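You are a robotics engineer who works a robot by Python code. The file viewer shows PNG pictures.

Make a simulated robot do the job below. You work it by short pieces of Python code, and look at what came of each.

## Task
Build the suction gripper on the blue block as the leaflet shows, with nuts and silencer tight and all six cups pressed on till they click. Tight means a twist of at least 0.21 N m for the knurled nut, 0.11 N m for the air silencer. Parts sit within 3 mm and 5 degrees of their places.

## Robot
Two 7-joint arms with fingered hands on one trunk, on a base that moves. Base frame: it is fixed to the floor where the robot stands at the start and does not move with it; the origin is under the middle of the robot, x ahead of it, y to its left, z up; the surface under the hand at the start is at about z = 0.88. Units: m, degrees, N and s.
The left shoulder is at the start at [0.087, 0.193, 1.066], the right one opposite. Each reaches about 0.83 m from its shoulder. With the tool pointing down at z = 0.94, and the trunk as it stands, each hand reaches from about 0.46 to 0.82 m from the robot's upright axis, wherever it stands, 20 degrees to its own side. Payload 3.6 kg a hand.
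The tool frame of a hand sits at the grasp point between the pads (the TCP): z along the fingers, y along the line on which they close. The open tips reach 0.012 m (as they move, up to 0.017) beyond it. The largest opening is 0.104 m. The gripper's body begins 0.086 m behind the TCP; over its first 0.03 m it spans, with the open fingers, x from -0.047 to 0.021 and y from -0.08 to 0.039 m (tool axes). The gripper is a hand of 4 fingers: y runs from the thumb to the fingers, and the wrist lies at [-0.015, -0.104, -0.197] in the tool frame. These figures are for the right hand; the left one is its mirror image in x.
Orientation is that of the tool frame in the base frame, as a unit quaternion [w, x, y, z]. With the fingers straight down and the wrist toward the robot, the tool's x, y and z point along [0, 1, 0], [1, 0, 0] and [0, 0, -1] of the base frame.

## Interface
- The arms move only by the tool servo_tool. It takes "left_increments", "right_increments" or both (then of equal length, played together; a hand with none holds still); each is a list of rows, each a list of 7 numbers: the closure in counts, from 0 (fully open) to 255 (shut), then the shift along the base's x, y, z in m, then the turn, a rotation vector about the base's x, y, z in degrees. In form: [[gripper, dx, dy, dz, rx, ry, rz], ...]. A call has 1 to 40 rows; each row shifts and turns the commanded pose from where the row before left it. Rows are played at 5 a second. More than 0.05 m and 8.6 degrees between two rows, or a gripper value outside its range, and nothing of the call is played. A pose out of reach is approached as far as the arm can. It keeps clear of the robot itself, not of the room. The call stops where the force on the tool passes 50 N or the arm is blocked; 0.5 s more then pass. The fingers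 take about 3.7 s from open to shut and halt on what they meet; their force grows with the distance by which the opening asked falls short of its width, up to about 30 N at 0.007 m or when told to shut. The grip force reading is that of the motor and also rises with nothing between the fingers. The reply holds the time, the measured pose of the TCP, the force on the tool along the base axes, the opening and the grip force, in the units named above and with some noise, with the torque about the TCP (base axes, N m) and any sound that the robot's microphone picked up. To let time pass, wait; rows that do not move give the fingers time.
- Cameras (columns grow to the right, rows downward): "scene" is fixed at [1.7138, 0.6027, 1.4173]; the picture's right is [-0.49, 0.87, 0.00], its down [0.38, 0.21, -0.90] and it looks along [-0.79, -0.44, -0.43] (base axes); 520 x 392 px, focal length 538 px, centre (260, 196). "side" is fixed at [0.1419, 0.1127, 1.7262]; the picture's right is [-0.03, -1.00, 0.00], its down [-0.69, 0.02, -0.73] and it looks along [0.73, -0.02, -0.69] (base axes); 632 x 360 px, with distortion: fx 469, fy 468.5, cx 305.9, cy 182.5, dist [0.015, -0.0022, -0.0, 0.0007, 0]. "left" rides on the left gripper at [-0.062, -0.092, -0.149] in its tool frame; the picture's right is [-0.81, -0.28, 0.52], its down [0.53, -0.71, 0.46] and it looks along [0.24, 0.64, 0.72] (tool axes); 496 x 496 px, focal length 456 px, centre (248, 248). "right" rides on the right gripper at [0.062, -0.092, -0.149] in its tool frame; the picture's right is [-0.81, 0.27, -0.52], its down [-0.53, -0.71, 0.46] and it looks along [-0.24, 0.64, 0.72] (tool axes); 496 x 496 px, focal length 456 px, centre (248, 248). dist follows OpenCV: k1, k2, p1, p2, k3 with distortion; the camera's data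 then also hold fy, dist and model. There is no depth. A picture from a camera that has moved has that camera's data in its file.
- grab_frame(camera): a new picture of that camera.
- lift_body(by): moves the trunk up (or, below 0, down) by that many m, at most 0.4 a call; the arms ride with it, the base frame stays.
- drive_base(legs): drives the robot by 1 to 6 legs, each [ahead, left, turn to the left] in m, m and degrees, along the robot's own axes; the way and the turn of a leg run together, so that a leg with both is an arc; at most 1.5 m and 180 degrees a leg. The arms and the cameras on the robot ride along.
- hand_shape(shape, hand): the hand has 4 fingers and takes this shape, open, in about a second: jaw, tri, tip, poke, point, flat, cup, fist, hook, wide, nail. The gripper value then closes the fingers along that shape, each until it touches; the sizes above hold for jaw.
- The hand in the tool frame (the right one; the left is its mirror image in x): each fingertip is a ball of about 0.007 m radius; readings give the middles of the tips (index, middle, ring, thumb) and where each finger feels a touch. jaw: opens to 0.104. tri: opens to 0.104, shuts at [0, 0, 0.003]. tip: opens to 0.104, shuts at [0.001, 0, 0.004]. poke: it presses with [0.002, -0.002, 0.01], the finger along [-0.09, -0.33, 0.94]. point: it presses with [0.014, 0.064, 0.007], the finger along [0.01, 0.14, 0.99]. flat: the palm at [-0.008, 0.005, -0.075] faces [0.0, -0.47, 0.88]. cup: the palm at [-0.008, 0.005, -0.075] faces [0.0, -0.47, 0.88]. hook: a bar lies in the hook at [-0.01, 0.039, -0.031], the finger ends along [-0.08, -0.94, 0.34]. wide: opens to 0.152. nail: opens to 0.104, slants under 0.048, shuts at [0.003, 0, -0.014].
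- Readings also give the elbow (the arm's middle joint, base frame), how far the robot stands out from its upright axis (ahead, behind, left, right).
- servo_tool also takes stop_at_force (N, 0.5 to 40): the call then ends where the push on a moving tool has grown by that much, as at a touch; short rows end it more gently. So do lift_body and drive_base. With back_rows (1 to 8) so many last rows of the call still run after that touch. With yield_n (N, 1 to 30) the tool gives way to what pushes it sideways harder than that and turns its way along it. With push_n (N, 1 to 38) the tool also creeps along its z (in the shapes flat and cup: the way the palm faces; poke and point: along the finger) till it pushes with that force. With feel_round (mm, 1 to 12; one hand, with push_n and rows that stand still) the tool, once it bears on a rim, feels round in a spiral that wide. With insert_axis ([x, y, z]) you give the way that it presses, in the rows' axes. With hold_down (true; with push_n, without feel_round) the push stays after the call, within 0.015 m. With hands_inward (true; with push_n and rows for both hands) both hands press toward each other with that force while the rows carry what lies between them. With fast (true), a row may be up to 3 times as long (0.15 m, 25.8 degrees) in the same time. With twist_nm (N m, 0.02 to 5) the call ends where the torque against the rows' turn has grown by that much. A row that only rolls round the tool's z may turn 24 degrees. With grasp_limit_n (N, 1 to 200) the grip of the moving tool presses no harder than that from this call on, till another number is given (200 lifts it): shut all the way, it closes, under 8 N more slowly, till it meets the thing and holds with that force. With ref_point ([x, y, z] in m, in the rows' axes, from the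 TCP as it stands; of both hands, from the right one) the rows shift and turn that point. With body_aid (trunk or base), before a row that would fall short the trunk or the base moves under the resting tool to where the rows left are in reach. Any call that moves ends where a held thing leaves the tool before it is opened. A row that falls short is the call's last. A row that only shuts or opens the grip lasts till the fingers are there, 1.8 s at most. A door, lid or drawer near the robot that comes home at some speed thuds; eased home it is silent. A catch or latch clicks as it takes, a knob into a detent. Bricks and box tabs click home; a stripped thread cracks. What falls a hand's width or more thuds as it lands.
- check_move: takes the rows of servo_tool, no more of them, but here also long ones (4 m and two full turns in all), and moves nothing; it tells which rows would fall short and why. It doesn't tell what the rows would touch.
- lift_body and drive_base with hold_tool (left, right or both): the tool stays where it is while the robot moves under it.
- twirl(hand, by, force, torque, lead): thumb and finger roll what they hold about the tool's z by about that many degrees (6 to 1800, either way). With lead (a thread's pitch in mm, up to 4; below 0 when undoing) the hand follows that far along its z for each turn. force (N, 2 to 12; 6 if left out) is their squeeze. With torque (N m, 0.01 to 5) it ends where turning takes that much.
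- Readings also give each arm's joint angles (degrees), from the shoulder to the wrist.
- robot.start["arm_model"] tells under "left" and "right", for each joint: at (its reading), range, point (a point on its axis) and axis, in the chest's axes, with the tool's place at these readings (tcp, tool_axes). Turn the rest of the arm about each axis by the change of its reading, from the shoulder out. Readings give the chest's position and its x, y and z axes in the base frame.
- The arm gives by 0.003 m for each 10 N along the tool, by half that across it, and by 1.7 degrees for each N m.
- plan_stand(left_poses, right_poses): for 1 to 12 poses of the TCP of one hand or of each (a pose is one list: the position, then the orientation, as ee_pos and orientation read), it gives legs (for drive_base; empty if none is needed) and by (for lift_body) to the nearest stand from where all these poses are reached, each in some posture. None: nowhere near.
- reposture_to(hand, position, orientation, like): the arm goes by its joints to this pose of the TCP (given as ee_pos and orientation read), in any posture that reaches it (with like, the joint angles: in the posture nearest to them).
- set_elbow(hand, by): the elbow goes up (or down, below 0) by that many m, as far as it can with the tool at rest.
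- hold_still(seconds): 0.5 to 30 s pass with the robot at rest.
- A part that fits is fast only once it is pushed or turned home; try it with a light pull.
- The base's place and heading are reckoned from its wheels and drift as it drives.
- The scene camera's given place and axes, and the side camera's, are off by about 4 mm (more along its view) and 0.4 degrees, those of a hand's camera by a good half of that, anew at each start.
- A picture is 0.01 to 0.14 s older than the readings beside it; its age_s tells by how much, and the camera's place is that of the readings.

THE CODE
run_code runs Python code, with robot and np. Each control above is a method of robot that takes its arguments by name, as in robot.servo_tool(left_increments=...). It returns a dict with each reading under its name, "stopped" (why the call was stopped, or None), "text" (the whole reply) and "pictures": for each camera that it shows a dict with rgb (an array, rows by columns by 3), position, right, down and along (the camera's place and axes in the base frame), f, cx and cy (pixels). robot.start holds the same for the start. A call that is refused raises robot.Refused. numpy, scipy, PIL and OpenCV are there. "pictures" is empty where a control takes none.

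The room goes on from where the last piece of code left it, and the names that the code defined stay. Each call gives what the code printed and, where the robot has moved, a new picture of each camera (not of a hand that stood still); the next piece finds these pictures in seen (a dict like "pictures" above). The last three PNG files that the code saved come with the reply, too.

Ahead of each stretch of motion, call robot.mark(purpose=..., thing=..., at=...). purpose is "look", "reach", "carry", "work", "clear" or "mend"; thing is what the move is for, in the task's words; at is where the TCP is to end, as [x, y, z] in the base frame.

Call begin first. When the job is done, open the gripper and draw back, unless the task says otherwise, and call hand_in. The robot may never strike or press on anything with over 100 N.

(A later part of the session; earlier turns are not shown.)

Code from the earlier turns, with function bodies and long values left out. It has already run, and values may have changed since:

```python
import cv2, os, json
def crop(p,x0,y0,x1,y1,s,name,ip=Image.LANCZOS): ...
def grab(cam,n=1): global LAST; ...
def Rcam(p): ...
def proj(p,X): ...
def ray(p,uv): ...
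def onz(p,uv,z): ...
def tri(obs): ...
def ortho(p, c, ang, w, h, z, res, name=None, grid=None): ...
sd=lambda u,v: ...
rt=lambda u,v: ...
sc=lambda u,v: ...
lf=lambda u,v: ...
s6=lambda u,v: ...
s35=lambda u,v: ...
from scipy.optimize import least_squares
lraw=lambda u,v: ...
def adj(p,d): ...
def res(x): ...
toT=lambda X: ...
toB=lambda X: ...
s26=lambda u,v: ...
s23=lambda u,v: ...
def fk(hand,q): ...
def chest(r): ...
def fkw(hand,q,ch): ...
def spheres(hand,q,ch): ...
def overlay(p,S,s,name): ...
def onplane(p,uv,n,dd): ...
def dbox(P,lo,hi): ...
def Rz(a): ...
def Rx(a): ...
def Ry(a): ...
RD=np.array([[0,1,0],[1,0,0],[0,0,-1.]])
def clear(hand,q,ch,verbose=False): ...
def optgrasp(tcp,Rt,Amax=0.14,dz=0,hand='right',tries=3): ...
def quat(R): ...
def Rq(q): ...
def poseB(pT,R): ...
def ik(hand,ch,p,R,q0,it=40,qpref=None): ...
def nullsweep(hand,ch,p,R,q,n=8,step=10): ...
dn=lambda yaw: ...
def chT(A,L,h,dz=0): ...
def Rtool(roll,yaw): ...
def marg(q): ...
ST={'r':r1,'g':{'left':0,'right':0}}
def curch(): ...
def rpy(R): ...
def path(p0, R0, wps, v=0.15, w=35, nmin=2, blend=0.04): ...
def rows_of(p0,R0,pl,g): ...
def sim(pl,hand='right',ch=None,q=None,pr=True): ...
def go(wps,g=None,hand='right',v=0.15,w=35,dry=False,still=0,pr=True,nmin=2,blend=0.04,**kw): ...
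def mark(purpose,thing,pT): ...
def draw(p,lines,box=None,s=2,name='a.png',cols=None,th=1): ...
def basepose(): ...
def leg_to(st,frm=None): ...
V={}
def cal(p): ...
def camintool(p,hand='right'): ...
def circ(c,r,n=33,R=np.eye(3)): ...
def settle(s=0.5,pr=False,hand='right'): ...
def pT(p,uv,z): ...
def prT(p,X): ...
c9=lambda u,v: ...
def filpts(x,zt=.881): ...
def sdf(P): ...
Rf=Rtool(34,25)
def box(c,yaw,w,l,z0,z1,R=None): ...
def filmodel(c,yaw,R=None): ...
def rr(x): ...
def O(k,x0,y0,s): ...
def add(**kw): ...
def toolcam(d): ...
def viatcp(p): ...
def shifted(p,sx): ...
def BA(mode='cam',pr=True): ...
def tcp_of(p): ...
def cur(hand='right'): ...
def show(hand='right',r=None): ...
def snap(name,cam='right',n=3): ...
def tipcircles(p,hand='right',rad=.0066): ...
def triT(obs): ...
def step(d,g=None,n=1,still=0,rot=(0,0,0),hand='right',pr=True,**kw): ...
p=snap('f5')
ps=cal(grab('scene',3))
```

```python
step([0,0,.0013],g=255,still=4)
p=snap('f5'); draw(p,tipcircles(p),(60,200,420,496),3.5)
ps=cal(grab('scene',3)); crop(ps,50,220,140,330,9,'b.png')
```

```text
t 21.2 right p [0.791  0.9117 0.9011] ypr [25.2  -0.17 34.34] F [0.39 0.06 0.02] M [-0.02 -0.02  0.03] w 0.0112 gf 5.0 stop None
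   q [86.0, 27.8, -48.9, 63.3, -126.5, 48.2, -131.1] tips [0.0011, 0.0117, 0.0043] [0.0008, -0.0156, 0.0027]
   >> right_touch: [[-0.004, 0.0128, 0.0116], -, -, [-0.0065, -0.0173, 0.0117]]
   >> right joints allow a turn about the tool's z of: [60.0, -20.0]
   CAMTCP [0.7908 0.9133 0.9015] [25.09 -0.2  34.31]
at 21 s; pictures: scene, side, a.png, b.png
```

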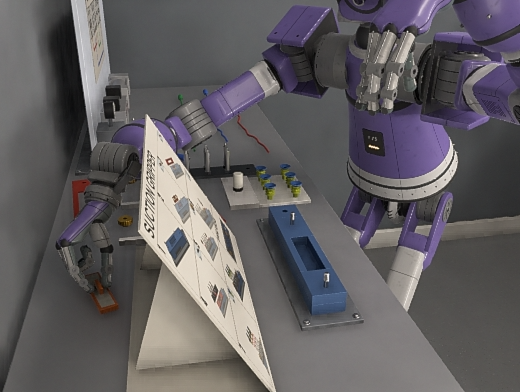

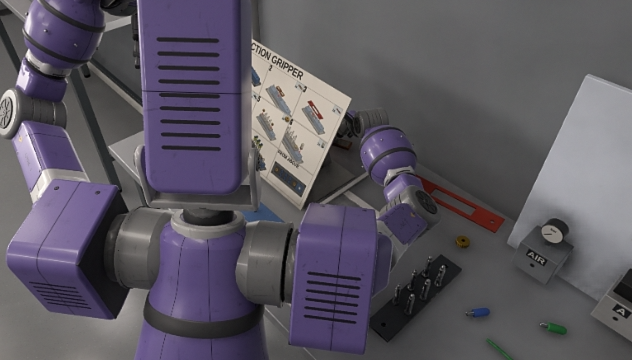

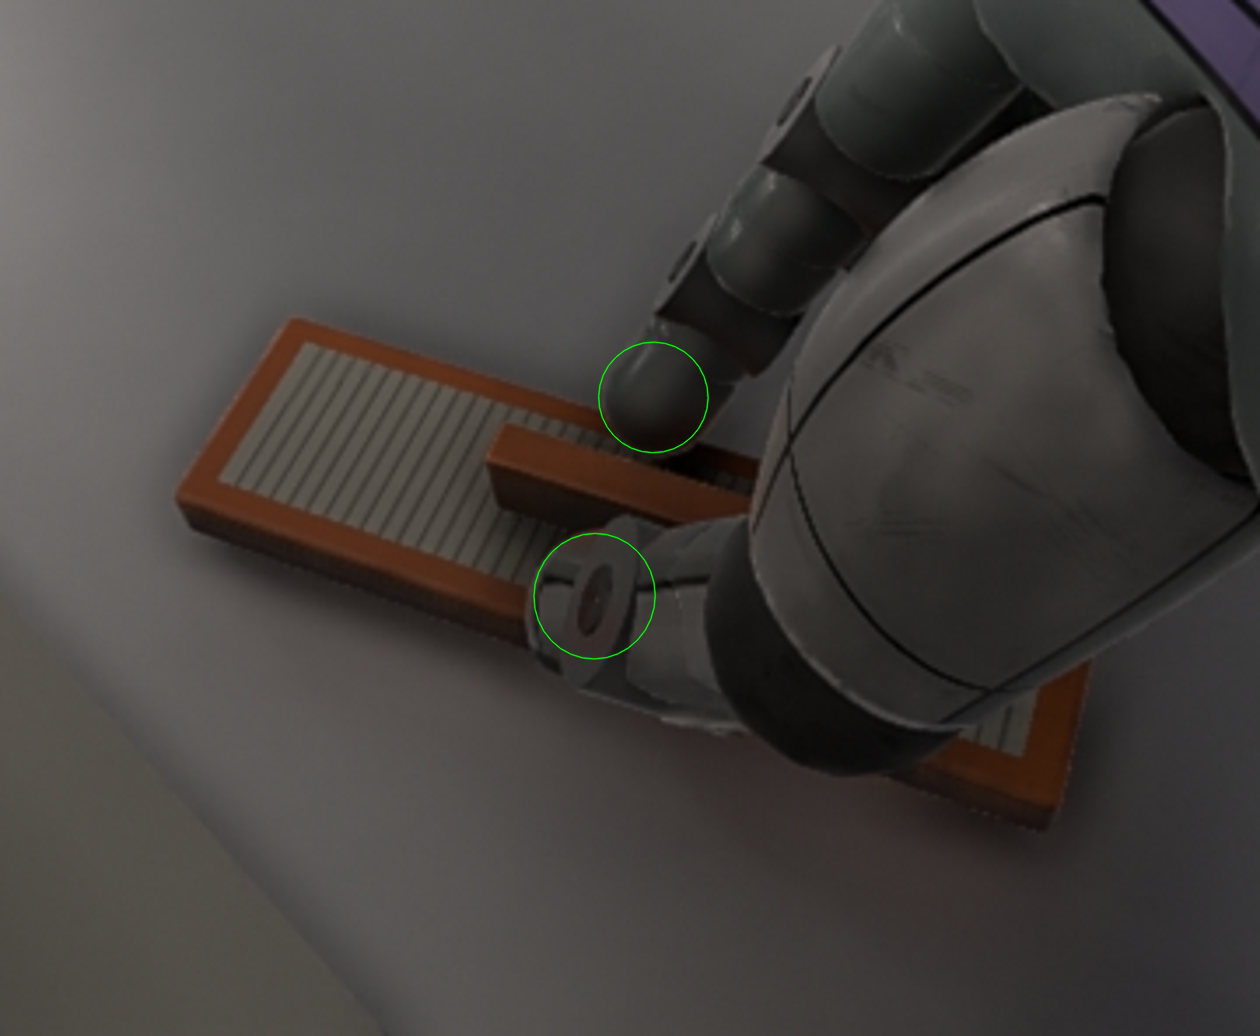

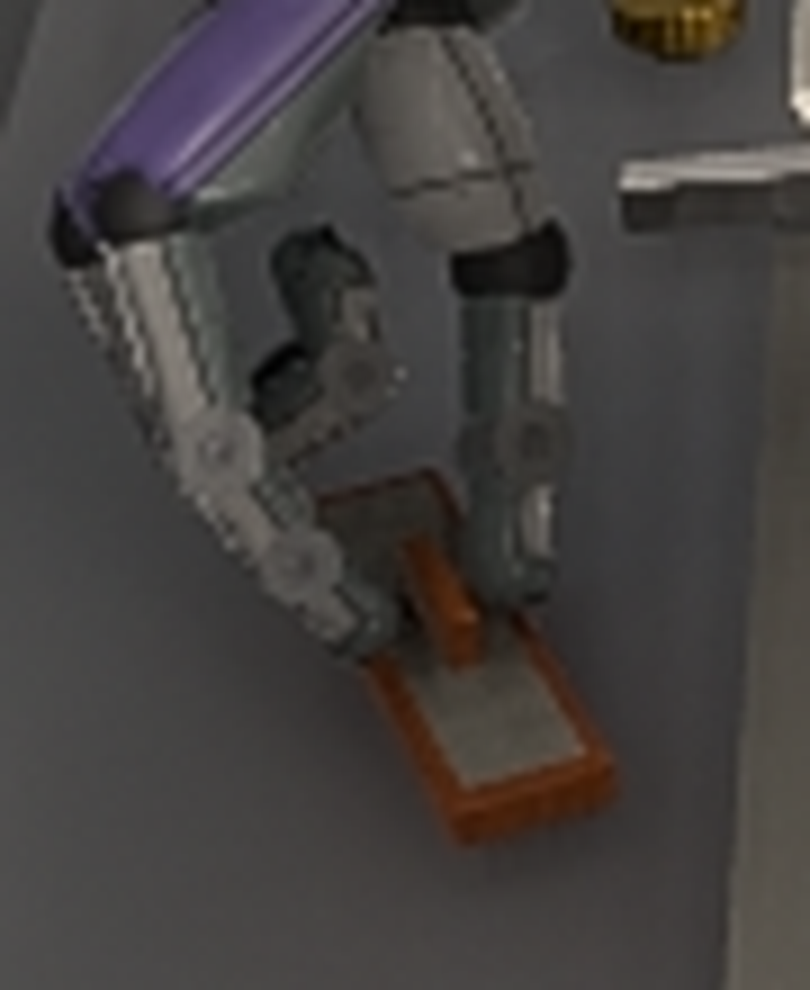

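```python
from scipy.ndimage import map_coordinates, gaussian_filter
def samples(lines,ds=.002):
    Pn=[];Tn=[]
    for l in lines:
        l=np.asarray(l,float)
        for a,b in zip(l[:-1],l[1:]):
            n=max(1,int(np.linalg.norm(b-a)/ds))
            for t in (np.arange(n)+.5)/n: Pn.append(a+(b-a)*t); Tn.append((b-a)/np.linalg.norm(b-a))
    return np.array(Pn),np.array(Tn)
def segpts(lines,counts):
    Pn=[];Tn=[];i=0
    for l in lines:
        l=np.asarray(l,float)
        for a,b in zip(l[:-1],l[1:]):
            n=counts[i]; i+=1; t=((np.arange(n)+.5)/n)[:,None]; Pn.append(a+(b-a)*t); Tn.append(np.tile((b-a)/np.linalg.norm(b-a),(n,1)))
    return np.vstack(Pn),np.vstack(Tn)
def edgefit(ps,model,x0,chan=None,rads=(5,3,2,1.5),ds=.002,thr=2,mask=None,prior=None,pr=True):
    # model(x,p)-> polylines; fits x to image edges in views ps
    ps=ps if isinstance(ps,list) else [ps]; x=np.array(x0,float); ims=[]; cnt=[]
    for p in ps:
        im=p['rgb'] if chan is None else chan(p['rgb']); im=im if im.ndim==3 else im[...,None]; ims.append(gaussian_filter(im.astype(float),(.5,.5,0)))
        cnt.append([max(1,int(np.linalg.norm(b-a)/ds)) for l in model(x,p) for a,b in zip(np.asarray(l)[:-1],np.asarray(l)[1:])])
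    for rad in rads:
        data=[]
        for p,im,c in zip(ps,ims,cnt):
            Pn,Tn=segpts(model(x,p),c); uv=prT(p,Pn); t=prT(p,Pn+Tn*1e-4)-uv; t/=np.linalg.norm(t,axis=1)[:,None]; n=np.c_[-t[:,1],t[:,0]]
            o=np.arange(-rad-.5,rad+.51,.125); xy=uv[:,None,:]+o[None,:,None]*n[:,None,:]-.5
            pr_=np.stack([map_coordinates(im[...,k],[xy[...,1],xy[...,0]],order=3,mode='nearest') for k in range(im.shape[2])],-1)
            g=np.linalg.norm(pr_[:,8:]-pr_[:,:-8],axis=2); j=g.argmax(1); gm=g.max(1)
            ok=(gm>thr)&(j>0)&(j<g.shape[1]-1)&(uv.min(1)>3)&(uv[:,0]<im.shape[1]-3)&(uv[:,1]<im.shape[0]-3)
            if mask is not None: ok&=mask(uv,p)
            data.append((ok,uv+o[4:-4][j][:,None]*n,n))
        def res(x):
            out=[((prT(p,segpts(model(x,p),c)[0])-e)*n).sum(1)[ok] for p,c,(ok,e,n) in zip(ps,cnt,data)]
            if prior is not None: out.append(prior(x))
            return np.concatenate(out)
        s=least_squares(res,x,loss='cauchy',f_scale=max(.3,rad/5),x_scale='jac'); x=s.x
    if pr: print('fit',x,'n',len(s.fun),'med',round(float(np.median(np.abs(s.fun))),2))
    return x
HANDPOLY=np.array([[355,135],[496,150],[496,496],[455,450],[420,360],[380,400],[320,435],[280,435],[230,420],[203,385],[212,350],[260,340],[228,320],[240,285],[290,205]],np.float32)
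def nothand(uv,p): return np.array([cv2.pointPolygonTest(HANDPOLY,(float(u),float(v)),False)<0 for u,v in uv]) if p['cam']=='right' else np.ones(len(uv),bool)
def Rypr(y,p_,r_): return Rz(y)@Ry(p_)@Rx(r_)
def rect(w,l,z): return np.array([[-1,-1,0],[1,-1,0],[1,1,0],[-1,1,0],[-1,-1,0]])*[w/2,l/2,0]+[0,0,z]
# dims from static views f1,f2,f3 (origin: top face centre)
def filloc(d):
    w,l,mw,ml,fw,fl,fh,h=d
    return [rect(w,l,0),rect(mw,ml,0),rect(fw,fl,fh),np.array([[-w/2,-l/2,-h],[-w/2,l/2,-h]])]
def m1(x,p): return [x[:3]+l@Rz(x[3]).T for l in filloc(x[4:])]
x=edgefit([cal(V[k]) for k in('f1','f2')],m1,[.7898,.9106,.8875,3.9,.0295,.11,.0215,.1,.0055,.03,.0116,.0075],mask=nothand,rads=(2,1.5,1))
FD=x[4:]
def m2(x,p): return [x[:3]+l@Rypr(*x[3:6]).T for l in filloc(FD)]
p=cal(V['f5']); e=O('f5',60,200,3.5)
pts=np.array([[-FD[0]/2,FD[1]/2,0],[FD[0]/2,FD[1]/2,0],[-FD[2]/2,FD[3]/2,0],[-FD[2]/2,-FD[3]/2,0],[-FD[4]/2,FD[5]/2,FD[6]]]); uv=np.array([e(176,495)[1],e(294,317)[1],e(221,481)[1],e(1023,756)[1],e(486,461)[1]])
x0=least_squares(lambda x:(prT(p,x[:3]+pts@Rypr(*x[3:6]).T)-uv).ravel(),[.79,.91,.89,20,0,0]).x
x=edgefit(p,m2,x0,mask=nothand,rads=(2,1.5,1)); draw(p,m2(x,p),(60,200,420,496),3.5)
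t,R=p['tcp']; Ro=Rypr(*x[3:6])
for v in [p['r']['right_fingertips'][0],p['r']['right_fingertips'][3],[-0.004,0.0128,0.0116],[-0.0065,-0.0173,0.0117]]: print(Ro.T@(t+R@v-x[:3]))
for i in range(2): settle(); print(ST['r']['right_touch'],ST['r']['right_grasp_force'],ST['r']['right_width'])
```

```text
fit [0.7898 0.9108 0.8874 3.767  0.029  0.1111 0.0222 0.1003 0.0056 0.0313 0.0108 0.0086] n 516 med 0.14
fit [ 0.7877  0.9145  0.8915 18.5893 -1.0662 -3.0957] n 145 med 0.24
[0.014  0.0022 0.007 ]
[-0.013  -0.0021  0.0083]
[ 0.0149  0.0027 -0.0019]
[-0.0148 -0.0026 -0.0033]
[[-0.0043, 0.0127, 0.0106], None, None, [-0.0062, -0.0177, 0.0109]] 4.6 0.0112
[[-0.0034, 0.0136, 0.0111], None, None, [-0.0061, -0.0168, 0.0108]] 3.8 0.0112
at 22 s; pictures: scene, side, a.png
```

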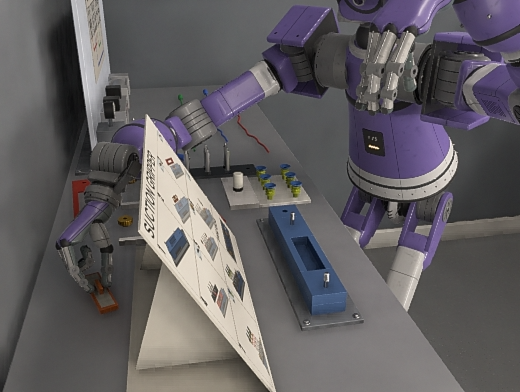

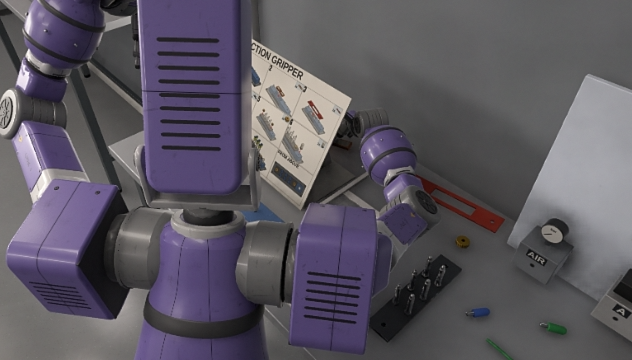

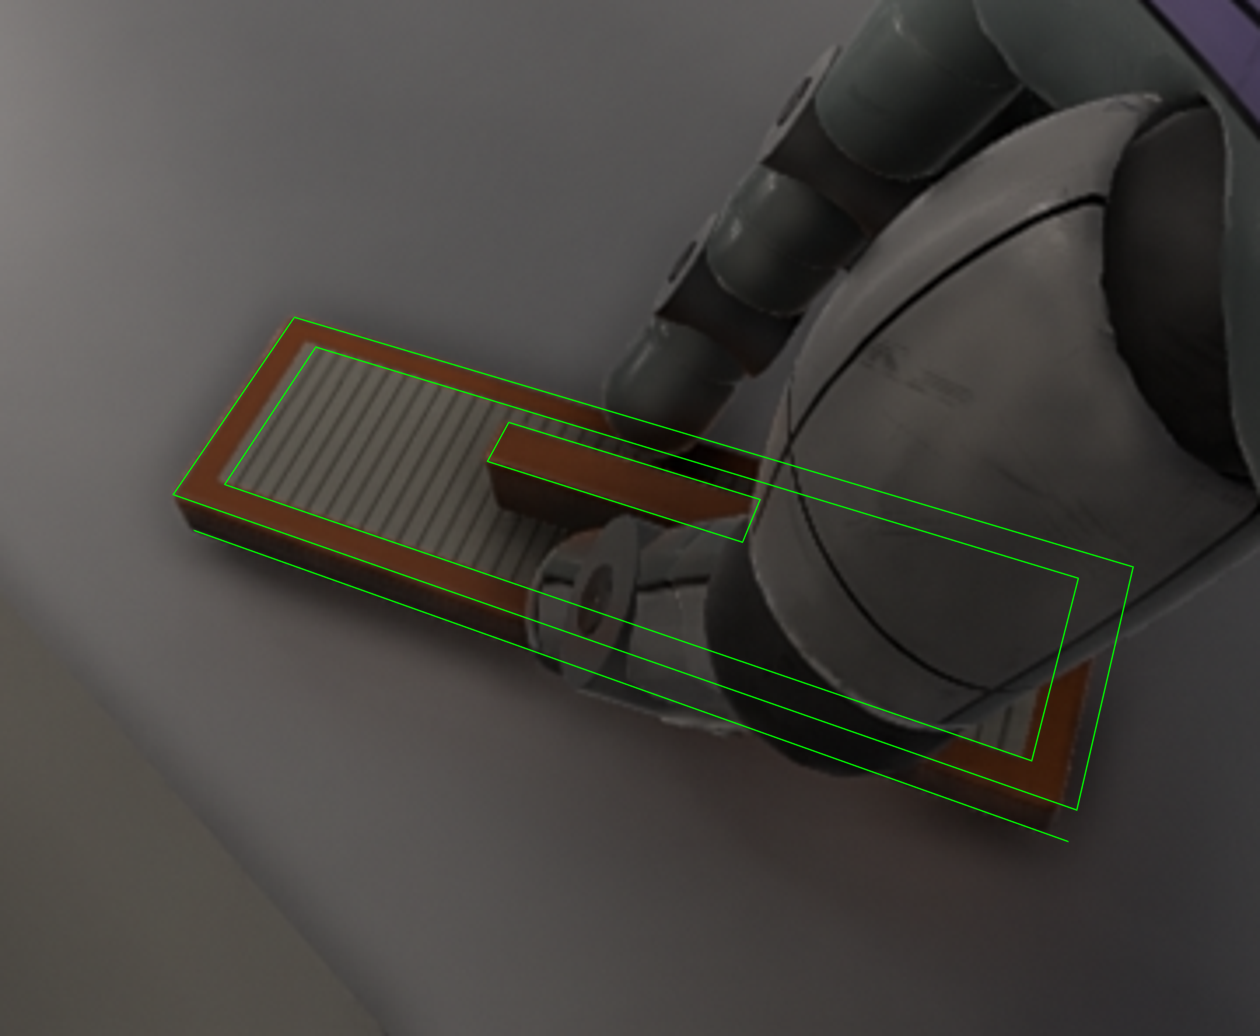

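```python
pa=snap('f6'); settle(8,pr=True); pb=snap('f7')
xa=edgefit(pa,m2,x,mask=nothand,rads=(2,1.5,1)); xb=edgefit(pb,m2,xa,mask=nothand,rads=(2,1.5,1))
def flow(pa,pb,pts,win=21):
    g=lambda p:cv2.cvtColor(np.clip(p['rgb']*1.5,0,255).astype(np.uint8),cv2.COLOR_RGB2GRAY)
    pts=np.float32(pts).reshape(-1,1,2); q,st,er=cv2.calcOpticalFlowPyrLK(g(pa),g(pb),pts,None,winSize=(win,win),maxLevel=2); return (q-pts).reshape(-1,2)
pp=[e(176,495)[1],e(294,317)[1],e(1040,810)[1],e(486,461)[1]]
print(flow(V['f5'],pa,pp),flow(pa,pb,pp))
crop(pb['rgb']*1.7,190,270,330,430,7,'a.png')
```

```text
t 30.2 right p [0.791  0.9117 0.9011] ypr [25.2  -0.17 34.34] F [-0.07  0.05 -0.18] M [-0.02  0.03  0.02] w 0.0112 gf 5.3 stop None
   q [86.0, 27.8, -48.9, 63.3, -126.5, 48.2, -131.1] tips [0.0011, 0.0117, 0.0043] [0.0008, -0.0156, 0.0027]
   >> right_touch: [[-0.0039, 0.0128, 0.0118], -, -, [-0.0062, -0.017, 0.0119]]
   CAMTCP [0.7909 0.9132 0.9014] [25.09 -0.2  34.31]
fit [ 0.7877  0.9142  0.8917 18.633  -1.1445 -3.1166] n 146 med 0.27
fit [ 0.7882  0.9141  0.8907 19.1795 -0.799  -1.7423] n 144 med 0.22
[[ 0.1905  0.1192]
 [ 0.0359  0.0504]
 [-0.1439 -0.1086]
 [ 0.0406  0.0421]] [[-0.2985 -0.1634]
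 [-0.1183 -0.099 ]
 [ 0.2263  0.046 ]
 [-0.099  -0.0862]]
at 30 s; pictures: scene, side, a.png
```

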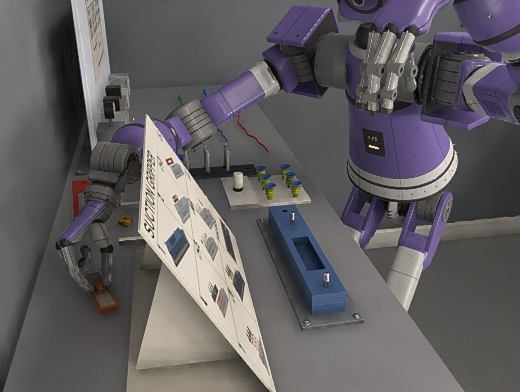

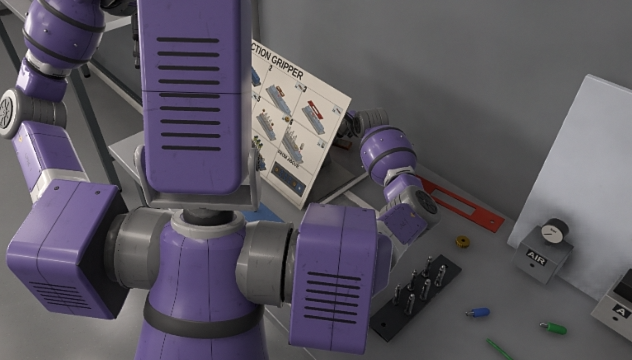

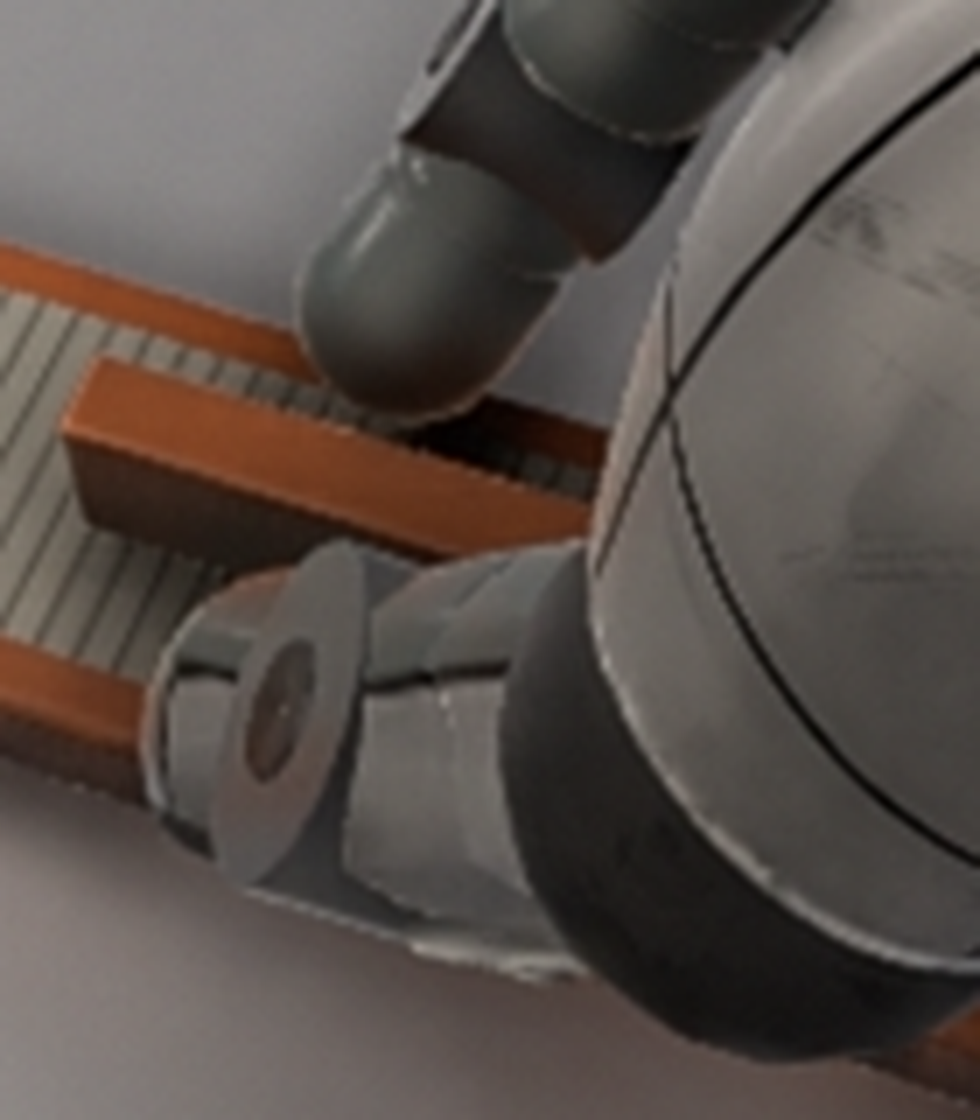

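```python
t,R=cur()
wp=[(t+[0,-.004,.02],None),([.793,.80,.955],None),([.775,.66,.975],None)]
go(wp,dry=True,v=.09)
mark('carry','filter insert',[.43,.912,.93])
go(wp,v=.09,still=1)
pc=snap('f8'); print(flow(pb,pc,pp))
def bestq(ch,p,R,q0,hand='right'):
    q,e=ik(hand,ch,np.array(p),R,q0,it=60)
    if e>1e-3: return None
    c=[qq for qq in nullsweep(hand,ch,np.array(p),R,q,5,12) if fkw(hand,qq,ch)[2][3][2]>1.06] or [q]
    return max(c,key=marg)
qs=np.array([100,40,-60,100,-110,90,-100.])
tasks={'filput':([.43,.914,.95],[Rtool(34,6)]),'gas':([.818,.534,.878],[dn(7)]),'put':([.415,.914,.97],[dn(0)]),'plate':([.555,.428,.93],[dn(90),dn(0)]),
'st1':([.43,1.019,.95],[dn(20),dn(60)]),'st2':([.43,.81,.95],[dn(20),dn(60)]),'nutB':([.741,.442,.88],[dn(0)]),'sil':([.495,.563,.95],[dn(0),dn(40)]),'silp':([.43,.753,.98],[dn(20),dn(60)])}
for st in [(0.06,0.72,0),(0.06,0.8,-15),(0.08,0.85,-15),(0.12,0.85,-30),(0.03,0.65,0),(0.08,0.7,-20),(0.0,0.6,15)]:
    ch=chT(*st); line=f'{st} sh {fkw("right",qs,ch)[2][1].round(2)} '
    for k,(p_,Rs) in tasks.items():
        line+=f' {k}:'
        for R in Rs:
            q=bestq(ch,p_,R,qs); line+=('X' if q is None else f'{marg(q):.0f}')+','
    print(line)
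```

```text
sim rows 18 worst (0.016, 'stems', 'elbow', 4) err 0.0001 marg 38 q [  64.   75.  -35.  103. -100.   46. -134.]
every row is in reach
t 32.2 right p [0.7927 0.8101 0.9501] ypr [25.15 -0.32 34.37] F [-1.28  0.05  0.  ] M [ 0.04  0.   -0.02] w 0.0025 gf 0.1 stop stopped in row 9 (right hand): the held thing left the tool; the commanded pose is now the measured one
   q [81.0, 46.4, -44.3, 84.8, -119.1, 54.4, -128.4] tips [0.0014, 0.0087, 0.0042] [-0.0001, -0.0103, 0.003]
   >> right joints allow a turn about the tool's z of: [100.0, -20.0]
   >> stopped in row 9 (right hand): the held thing left the tool; the commanded pose is now the measured one
   CAMTCP [0.793 0.809 0.95 ] [25.09 -0.25 34.32]
[[  35.5769   19.9696]
 [   5.2354   66.6073]
 [-167.2774  -66.0606]
 [ -21.0351   22.4378]]
(0.06, 0.72, 0) sh [0.13 0.53 1.17]  filput:18, gas:1, put:9, plate:X,22, st1:X,9, st2:15,17, nutB:32, sil:5,12, silp:6,11,
(0.06, 0.8, -15) sh [0.08 0.6  1.17]  filput:18, gas:X, put:9, plate:X,32, st1:X,7, st2:14,20, nutB:X, sil:17,X, silp:8,17,
(0.08, 0.85, -15) sh [0.1  0.65 1.17]  filput:9, gas:X, put:16, plate:X,21, st1:6,16, st2:5,13, nutB:X, sil:15,X, silp:1,9,
(0.12, 0.85, -30) sh [0.08 0.65 1.17]  filput:11, gas:X, put:3, plate:X,20, st1:X,2, st2:8,16, nutB:X, sil:18,X, silp:4,6,
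(0.03, 0.65, 0) sh [0.1  0.46 1.17]  filput:19, gas:X, put:X, plate:X,25, st1:X,X, st2:24,33, nutB:34, sil:14,19, silp:22,24,
(0.08, 0.7, -20) sh [0.08 0.5  1.17]  filput:9, gas:X, put:X, plate:X,32, st1:X,X, st2:12,22, nutB:21, sil:16,23, silp:19,24,
(0.0, 0.6, 15) sh [0.12 0.43 1.17]  filput:25, gas:X, put:7, plate:X,21, st1:X,3, st2:32,34, nutB:43, sil:12,15, silp:24,25,
at 32 s; pictures: scene, right, side
```

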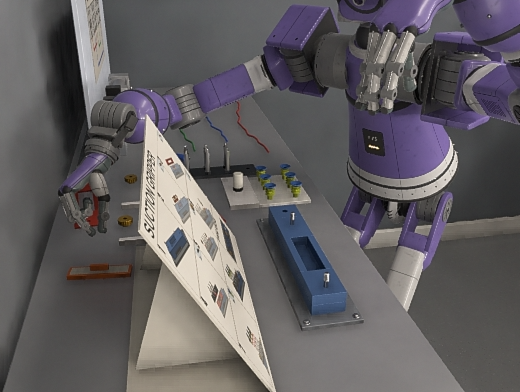

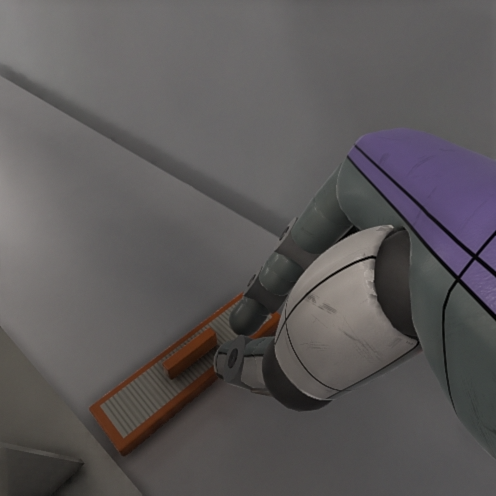

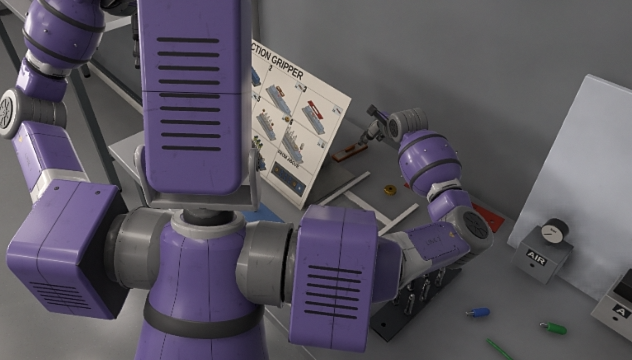

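```python
settle(pr=True); p=snap('f9')
print([pT(p,uv,.8877) for uv in [(89,408),(120,448),(243,293)]])
a_,b_,c_=[pT(p,uv,.8877) for uv in [(89,408),(120,448),(243,293)]]
c0=(b_+c_)/2; yw=np.degrees(np.arctan2(*(a_-c_)[[1,0]]))%360-90
FD=np.array([.029,.109,.0222,.1005,.0056,.031,.011,.008])
def m3(x,p): return [np.r_[x[:2],x[3]]+l@Rz(x[2]).T for l in filloc(FD)[:3]]
x=edgefit(p,m3,[c0[0],c0[1],yw,.8877],mask=nothand,rads=(3,2,1.5)); draw(p,m3(x,p),(60,260,320,480),4); xf=x
ch=curch(); qn=np.array(ST['r']['right_joint angles'])
for yaw in (x[2],x[2]-12):
  for roll in (0,-10,-20):
    R=Rz(yaw)@Rx(roll)@RD; q=sim(path(*cur(),[(np.r_[x[:2],.93],R),(np.r_[x[:2],.89],R)])); print(yaw,roll,clear('right',q,ch,3))
    for qq in nullsweep('right',ch,np.r_[x[:2],.89],R,q,6,20)[::2]: print('     ',np.round(qq),fkw('right',qq,ch)[2][3].round(2),clear('right',qq,ch,2))
```

```text
t 32.7 right p [0.7927 0.8099 0.9501] ypr [25.2  -0.17 34.34] F [-0.58  0.12  0.21] M [0.02 0.01 0.  ] w 0.0002 gf 2.8 stop None
   q [81.0, 46.5, -44.2, 84.8, -119.0, 54.5, -128.5] tips [0.0022, 0.0053, 0.0038] [0.0003, -0.0064, 0.0026]
   CAMTCP [0.7932 0.8088 0.95  ] [25.14 -0.18 34.33]
[array([0.7387, 0.8685, 0.8877]), array([0.7366, 0.8411, 0.8877]), array([0.8418, 0.8566, 0.8877])]
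fit [ 0.7909  0.8508 83.8989  0.8847] n 180 med 0.41
sim rows 13 worst (-0.001, 'leaf', 'cam', 9) err 0.0828 marg 0 q [ 123.   42. -113.   77.  -97.   32. -172.]
83.89891584948562 0 [('leaf', 'cam', 0.025), ('leaf', 'wrist', 0.025), ('leaf', 'wrist', 0.052)]
      [ 123.   42. -113.   77.  -97.   32. -172.] [0.63 0.46 1.18] [('leaf', 'cam', 0.025), ('leaf', 'wrist', 0.025)]
sim rows 14 worst (0.0, 'leaf', 'wrist', 11) err 0.0484 marg 0 q [ 130.   38. -126.   76.  -97.   25. -172.]
83.89891584948562 -10 [('leaf', 'wrist', 0.019), ('leaf', 'cam', 0.029), ('leaf', 'fore', 0.04)]
      [ 130.   38. -126.   76.  -97.   25. -172.] [0.63 0.48 1.21] [('leaf', 'wrist', 0.019), ('leaf', 'cam', 0.029)]
sim rows 15 worst (-0.013, 'leaf', 'wrist', 12) err 0.0125 marg 0 q [ 136.   26. -145.   75.  -88.   13. -172.]
83.89891584948562 -20 [('leaf', 'wrist', -0.002), ('leaf', 'fore', 0.002), ('leaf', 'fore', 0.012)]
      [ 136.   26. -145.   75.  -88.   13. -172.] [0.61 0.54 1.24] [('leaf', 'wrist', -0.002), ('leaf', 'fore', 0.002)]
sim rows 12 worst (0.007, 'leaf', 'cam', 8) err 0.0345 marg 0 q [ 122.   38. -114.   70.  -88.   33. -172.]
71.89891584948562 0 [('leaf', 'wrist', 0.02), ('leaf', 'cam', 0.02), ('leaf', 'fore', 0.038)]
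      [ 122.   38. -114.   70.  -88.   33. -172.] [0.63 0.49 1.18] [('leaf', 'wrist', 0.02), ('leaf', 'cam', 0.02)]
sim rows 13 worst (-0.01, 'leaf', 'wrist', 9) err 0.0025 marg 0 q [ 125.   32. -121.   70.  -90.   30. -172.]
71.89891584948562 -10 [('leaf', 'wrist', 0.002), ('leaf', 'fore', 0.01), ('leaf', 'cam', 0.014)]
      [ 125.   32. -121.   70.  -90.   30. -172.] [0.62 0.51 1.19] [('leaf', 'wrist', 0.002), ('leaf', 'fore', 0.01)]
sim rows 14 worst (-0.033, 'leaf', 'wrist', 10) err 0.0002 marg 0 q [ 102.   35.  -80.   75. -128.   53. -172.]
71.89891584948562 -20 [('leaf', 'wrist', -0.018), ('leaf', 'fore', 0.0), ('leaf', 'cam', 0.005)]
      [ 137.   22. -147.   75. -102.   19. -146.] [0.6  0.55 1.25] [('leaf', 'fore', -0.019), ('leaf', 'wrist', -0.013)]
      [ 127.   31. -124.   75. -111.   32. -155.] [0.62 0.52 1.2 ] [('leaf', 'wrist', -0.015), ('leaf', 'fore', -0.009)]
      [ 110.   36.  -95.   75. -122.   46. -166.] [0.62 0.5  1.13] [('leaf', 'wrist', -0.017), ('leaf', 'fore', -0.001)]
at 33 s; pictures: scene, side, a.png
```

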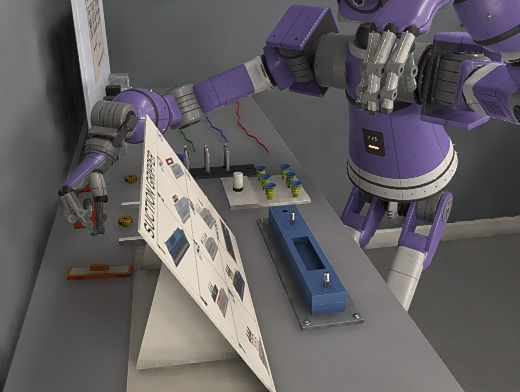

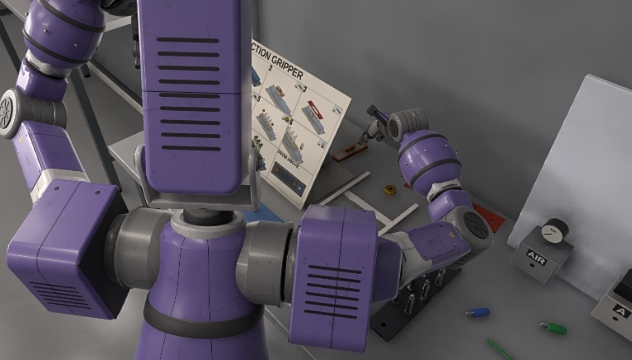

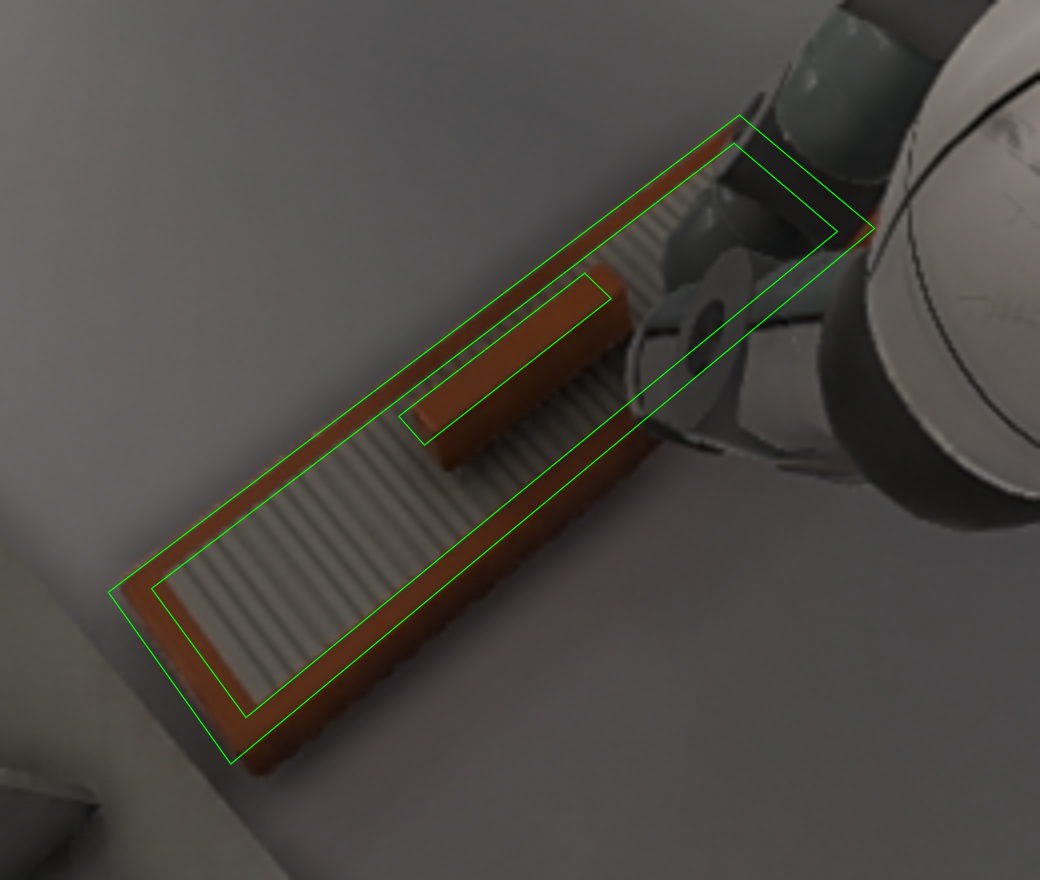

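```python
red=lambda a:(a[...,0]-a[...,2])/(a.sum(2)+20)*400
def m3(x,p): return [np.r_[x[:2],.8877]+l@Rz(x[2]).T for l in filloc(FD)[1:3]]
xf=edgefit(p,m3,[.793,.848,84],chan=red,mask=nothand,rads=(3,2,1.5)); draw(p,m3(xf,p),(60,260,320,480),4)
def flipq(q): 
    q=np.array(q,float); q[4]+=180; q[5]*=-1; q[6]+=180; return q
for yaw,roll in [(84,0),(78,0),(84,4)]:
    R=Rtool(roll,yaw); q,e_=ik('right',ch,np.r_[xf[:2],.885],R,flipq([90,40,-50,70,-100,55,-180])); print(yaw,roll,e_)
    for qq in nullsweep('right',ch,np.r_[xf[:2],.885],R,q,2,20)[::2]: print('     ',np.round(qq),fkw('right',qq,ch)[2][3].round(2),clear('right',qq,ch,3))
def clear2(q,ch):
    p_,R,_,_=fkw('right',q,ch); Pn=np.array([p_+R@v for v in [[0,0,-.005],[0,.03,-.03],[0,-.02,-.04]]]); D=sdf(Pn); k=min(D,key=lambda k:D[k].min())
    return min([clear('right',q,ch,1)[0],(k,'fing',round(D[k].min()-.02,3))],key=lambda a:a[2])
t,R=cur()
for pa_,pb_ in [([.74,.62,1.08],[.72,.62,1.06]),([.77,.62,1.12],[.74,.62,1.10]),([.77,.66,1.14],[.76,.66,1.12])]:
    qa=sim(path(t,R,[([.785,.72,.98],None),(pa_,None)])); qb,e_=ik('right',ch,np.array(pb_),dn(84),flipq(qa)); print('qb',qb.round(),e_)
    print([ (clear2(qa+(qb-qa)*s_,ch)) for s_ in np.linspace(0,1,9)]); print(np.array([fkw('right',qa+(qb-qa)*s_,ch)[0] for s_ in np.linspace(0,1,5)]).round(2).tolist())
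    sim(path(np.array(pb_),dn(84),[([.79,.72,.95],None),(np.r_[xf[:2],.91],None)]),q=qb)
```

```text
fit [ 0.7924  0.8492 83.7231] n 107 med 0.2
84 0 5.6815813581634345e-06
      [107.  31. -85.  50. 104. -51. -35.] [0.62 0.52 1.12] [('wall', 'wrist', 0.034), ('table', 'palm', 0.046), ('leaf', 'fore', 0.052)]
      [ 96.  28. -57.  50.  81. -62. -34.] [0.61 0.52 1.08] [('wall', 'wrist', 0.034), ('table', 'palm', 0.046), ('leaf', 'fore', 0.052)]
      [ 88.  20. -28.  50.  58. -73. -39.] [0.59 0.55 1.04] [('wall', 'wrist', 0.035), ('leaf', 'fore', 0.045), ('table', 'palm', 0.046)]
78 0 1.469376073970352e-05
      [107.  33. -86.  55.  98. -48. -23.] [0.62 0.51 1.12] [('leaf', 'cam', 0.043), ('wall', 'wrist', 0.044), ('leaf', 'wrist', 0.045)]
      [ 95.  30. -58.  55.  76. -60. -24.] [0.61 0.52 1.08] [('leaf', 'cam', 0.043), ('wall', 'wrist', 0.044), ('leaf', 'wrist', 0.045)]
      [ 86.  21. -30.  55.  55. -71. -30.] [0.58 0.54 1.04] [('leaf', 'fore', 0.043), ('leaf', 'cam', 0.043), ('wall', 'wrist', 0.045)]
84 4 4.433580701179718e-05
      [106.  29. -84.  43. 109. -55. -40.] [0.61 0.53 1.12] [('wall', 'wrist', 0.022), ('wall', 'flange', 0.044), ('table', 'palm', 0.045)]
      [ 97.  26. -55.  43.  84. -64. -38.] [0.6  0.54 1.08] [('wall', 'wrist', 0.022), ('wall', 'flange', 0.044), ('table', 'palm', 0.045)]
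      [ 90.  19. -27.  43.  60. -74. -42.] [0.59 0.56 1.06] [('wall', 'wrist', 0.023), ('wall', 'flange', 0.044), ('table', 'palm', 0.045)]
sim rows 11 worst (0.022, 'stems', 'elbow', 0) err 0.0001 marg 32 q [  70.   89.  -30.  112.  -86.   53. -131.]
qb [ 83.  70. -30. 103.  96. -83. -18.] 4.046254227911116e-06
[('panel', 'wrist', 0.073), ('panel', 'wrist', 0.074), ('panel', 'wrist', 0.08), ('wall', 'fing', np.float64(0.064)), ('wall', 'fing', np.float64(0.008)), ('wall', 'fing', np.float64(-0.036)), ('wall', 'fing', np.float64(-0.023)), ('wall', 'fing', np.float64(0.048)), ('panel', 'fore', 0.067)]
[[0.74, 0.62, 1.08], [0.74, 0.69, 1.28], [0.87, 0.61, 1.33], [0.9, 0.59, 1.17], [0.72, 0.62, 1.06]]
sim rows 12 worst (0.034, 'wall', 'wrist', 8) err 0.0002 marg 32 q [ 94.  26. -46.  52.  73. -68. -33.]
sim rows 11 worst (0.023, 'stems', 'elbow', 0) err 0.0001 marg 37 q [  81.   80.  -28.  102.  -88.   67. -135.]
qb [ 93.  66. -32.  95.  95. -91. -19.] 1.2070507768647624e-06
[('panel', 'wrist', 0.049), ('panel', 'wrist', 0.053), ('panel', 'fore', 0.055), ('wall', 'fing', np.float64(0.05)), ('wall', 'fing', np.float64(-0.009)), ('wall', 'fing', np.float64(-0.062)), ('wall', 'fing', np.float64(-0.054)), ('wall', 'fing', np.float64(0.022)), ('panel', 'fore', 0.055)]
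[[0.77, 0.62, 1.12], [0.75, 0.69, 1.34], [0.89, 0.6, 1.41], [0.93, 0.59, 1.22], [0.74, 0.62, 1.1]]
sim rows 13 worst (0.034, 'wall', 'wrist', 9) err 0.0002 marg 25 q [ 95.  27. -47.  52.  73. -68. -33.]
sim rows 11 worst (0.023, 'stems', 'elbow', 0) err 0.0001 marg 40 q [  90.   70.  -31.  100.  -95.   75. -131.]
qb [102.  57. -37.  85.  90. -94. -20.] 7.950633963764128e-06
[('panel', 'fore', 0.061), ('panel', 'fore', 0.059), ('panel', 'fore', 0.057), ('panel', 'fore', 0.057), ('wall', 'fing', np.float64(-0.004)), ('wall', 'fing', np.float64(-0.071)), ('wall', 'fing', np.float64(-0.072)), ('wall', 'fing', np.float64(0.001)), ('panel', 'fore', 0.059)]
[[0.77, 0.66, 1.14], [0.73, 0.73, 1.37], [0.88, 0.63, 1.45], [0.95, 0.63, 1.25], [0.76, 0.66, 1.12]]
sim rows 13 worst (0.034, 'wall', 'wrist', 9) err 0.0002 marg 22 q [ 95.  27. -49.  52.  74. -67. -33.]
at 33 s; pictures: a.png
```

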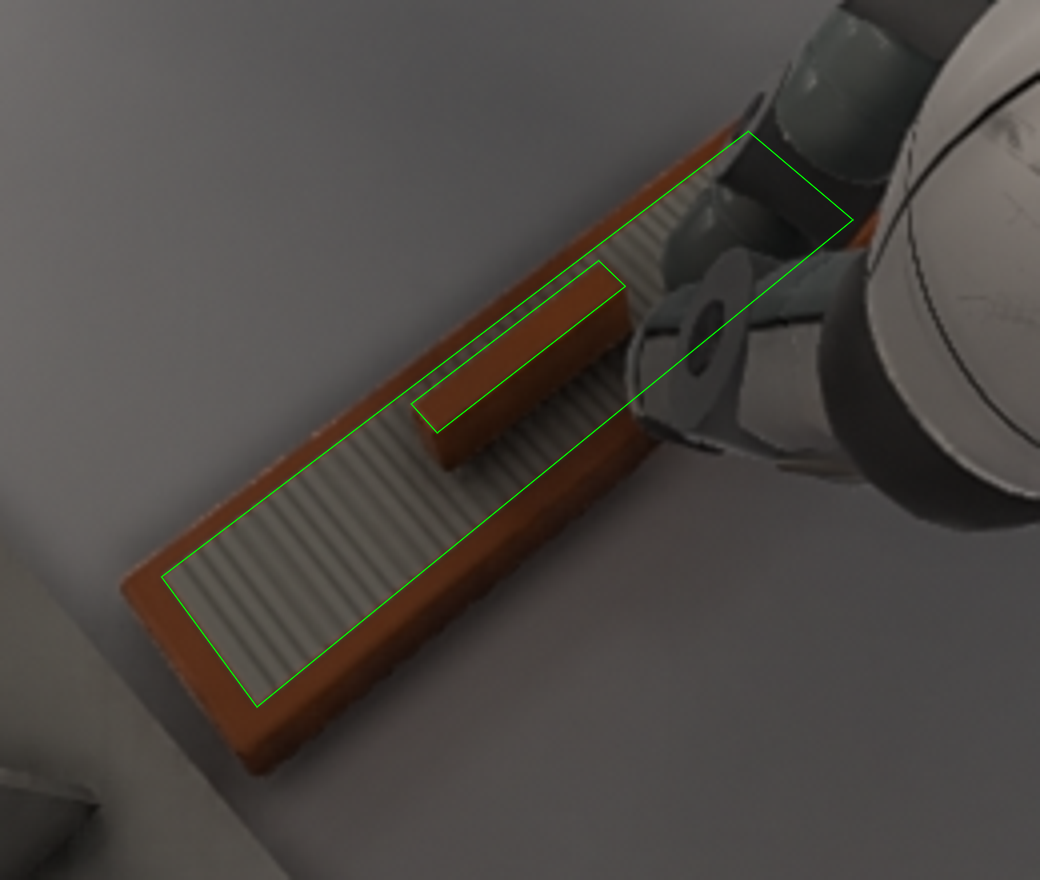

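```python
def Rpt(yaw,pitch=0,roll=0): return Rz(yaw)@Ry(pitch)@Rx(roll)@RD
out=[]
for pa_ in ([.70,.62,1.05],[.66,.60,1.08],[.72,.66,1.08],[.62,.60,1.1]):
  for Ra in [(25,0,34),(60,-25,20),(75,-35,0)]:
    qa=sim(path(t,R,[([.785,.72,.98],None),(pa_,Rpt(*Ra))]),pr=False)
    if ik('right',ch,np.array(pa_),Rpt(*Ra),qa)[1]>1e-3: continue
    for pb_ in ([.68,.60,1.05],[.64,.60,1.08],[.72,.66,1.05]):
      for Rb in [(84,0,0),(84,-25,0)]:
        qb,e_=ik('right',ch,np.array(pb_),Rpt(*Rb),flipq(qa))
        if e_>1e-3: continue
        ss=np.linspace(0,1,13); c=min([clear2(qa+(qb-qa)*s_,ch) for s_ in ss],key=lambda a:a[2])
        dev=max(np.linalg.norm(fkw('right',qa+(qb-qa)*s_,ch)[0]-(np.array(pa_)*(1-s_)+np.array(pb_)*s_)) for s_ in ss)
        out.append((float(c[2]),round(dev,2),c[:2],pa_,Ra,pb_,Rb,qa.round().tolist(),qb.round().tolist()))
for o in sorted([o for o in out if o[1]<.19],key=lambda o:-o[0])[:8]: print(o)
print()
for o in sorted(out,key=lambda o:-o[0])[:4]: print(o)
```

```text
(0.098, np.float64(0.12), ('stems', 'fing'), [0.62, 0.6, 1.1], (75, -35, 0), [0.64, 0.6, 1.08], (84, -25, 0), [48.0, 136.0, -44.0, 138.0, -115.0, -28.0, -143.0], [31.0, 141.0, -34.0, 126.0, 51.0, 38.0, 52.0])
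(0.097, np.float64(0.14), ('panel', 'cam'), [0.62, 0.6, 1.1], (75, -35, 0), [0.64, 0.6, 1.08], (84, 0, 0), [48.0, 136.0, -44.0, 138.0, -115.0, -28.0, -143.0], [27.0, 147.0, -16.0, 121.0, 6.0, 32.0, 107.0])
(0.082, np.float64(0.12), ('panel', 'cam'), [0.66, 0.6, 1.08], (75, -35, 0), [0.64, 0.6, 1.08], (84, -25, 0), [41.0, 130.0, -41.0, 130.0, -117.0, -30.0, -142.0], [31.0, 141.0, -34.0, 126.0, 51.0, 38.0, 52.0])
(0.081, np.float64(0.14), ('panel', 'cam'), [0.66, 0.6, 1.08], (75, -35, 0), [0.64, 0.6, 1.08], (84, 0, 0), [41.0, 130.0, -41.0, 130.0, -117.0, -30.0, -142.0], [27.0, 147.0, -16.0, 121.0, 5.0, 32.0, 107.0])
(0.078, np.float64(0.13), ('panel', 'cam'), [0.72, 0.66, 1.08], (75, -35, 0), [0.64, 0.6, 1.08], (84, 0, 0), [18.0, 128.0, -17.0, 116.0, -111.0, -28.0, -141.0], [26.0, 147.0, -17.0, 121.0, 6.0, 32.0, 106.0])
(0.075, np.float64(0.14), ('panel', 'cam'), [0.62, 0.6, 1.1], (75, -35, 0), [0.68, 0.6, 1.05], (84, 0, 0), [48.0, 136.0, -44.0, 138.0, -115.0, -28.0, -143.0], [16.0, 147.0, -17.0, 114.0, 16.0, 33.0, 93.0])
(0.073, np.float64(0.12), ('air', 'cam'), [0.62, 0.6, 1.1], (75, -35, 0), [0.68, 0.6, 1.05], (84, -25, 0), [48.0, 136.0, -44.0, 138.0, -115.0, -28.0, -143.0], [22.0, 135.0, -30.0, 118.0, 48.0, 38.0, 51.0])
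(0.069, np.float64(0.14), ('panel', 'cam'), [0.7, 0.62, 1.05], (75, -35, 0), [0.64, 0.6, 1.08], (84, 0, 0), [27.0, 124.0, -30.0, 121.0, -115.0, -30.0, -146.0], [26.0, 147.0, -17.0, 121.0, 6.0, 32.0, 106.0])

(0.109, np.float64(0.2), ('panel', 'cam'), [0.62, 0.6, 1.1], (25, 0, 34), [0.64, 0.6, 1.08], (84, -25, 0), [74.0, 114.0, -36.0, 137.0, -80.0, 38.0, -118.0], [99.0, 105.0, -66.0, 126.0, 131.0, -37.0, -39.0])
(0.098, np.float64(0.12), ('stems', 'fing'), [0.62, 0.6, 1.1], (75, -35, 0), [0.64, 0.6, 1.08], (84, -25, 0), [48.0, 136.0, -44.0, 138.0, -115.0, -28.0, -143.0], [31.0, 141.0, -34.0, 126.0, 51.0, 38.0, 52.0])
(0.097, np.float64(0.14), ('panel', 'cam'), [0.62, 0.6, 1.1], (75, -35, 0), [0.64, 0.6, 1.08], (84, 0, 0), [48.0, 136.0, -44.0, 138.0, -115.0, -28.0, -143.0], [27.0, 147.0, -16.0, 121.0, 6.0, 32.0, 107.0])
(0.09, np.float64(0.19), ('panel', 'cam'), [0.66, 0.6, 1.08], (25, 0, 34), [0.64, 0.6, 1.08], (84, -25, 0), [69.0, 109.0, -37.0, 130.0, -81.0, 37.0, -124.0], [96.0, 105.0, -63.0, 126.0, 132.0, -36.0, -40.0])
at 33 s; pictures: none, as the robot has not moved
```

```python
for o in sorted([o for o in out if o[1]<.2 and o[-1][5]<0],key=lambda o:-o[0])[:16]: print(o)
```

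```text
(0.09, np.float64(0.19), ('panel', 'cam'), [0.66, 0.6, 1.08], (25, 0, 34), [0.64, 0.6, 1.08], (84, -25, 0), [69.0, 109.0, -37.0, 130.0, -81.0, 37.0, -124.0], [96.0, 105.0, -63.0, 126.0, 132.0, -36.0, -40.0])
(0.055, np.float64(0.19), ('wall', 'fing'), [0.7, 0.62, 1.05], (25, 0, 34), [0.68, 0.6, 1.05], (84, -25, 0), [64.0, 98.0, -34.0, 122.0, -89.0, 41.0, -124.0], [86.0, 101.0, -60.0, 118.0, 138.0, -35.0, -51.0])
at 33 s; pictures: none, as the robot has not moved
```

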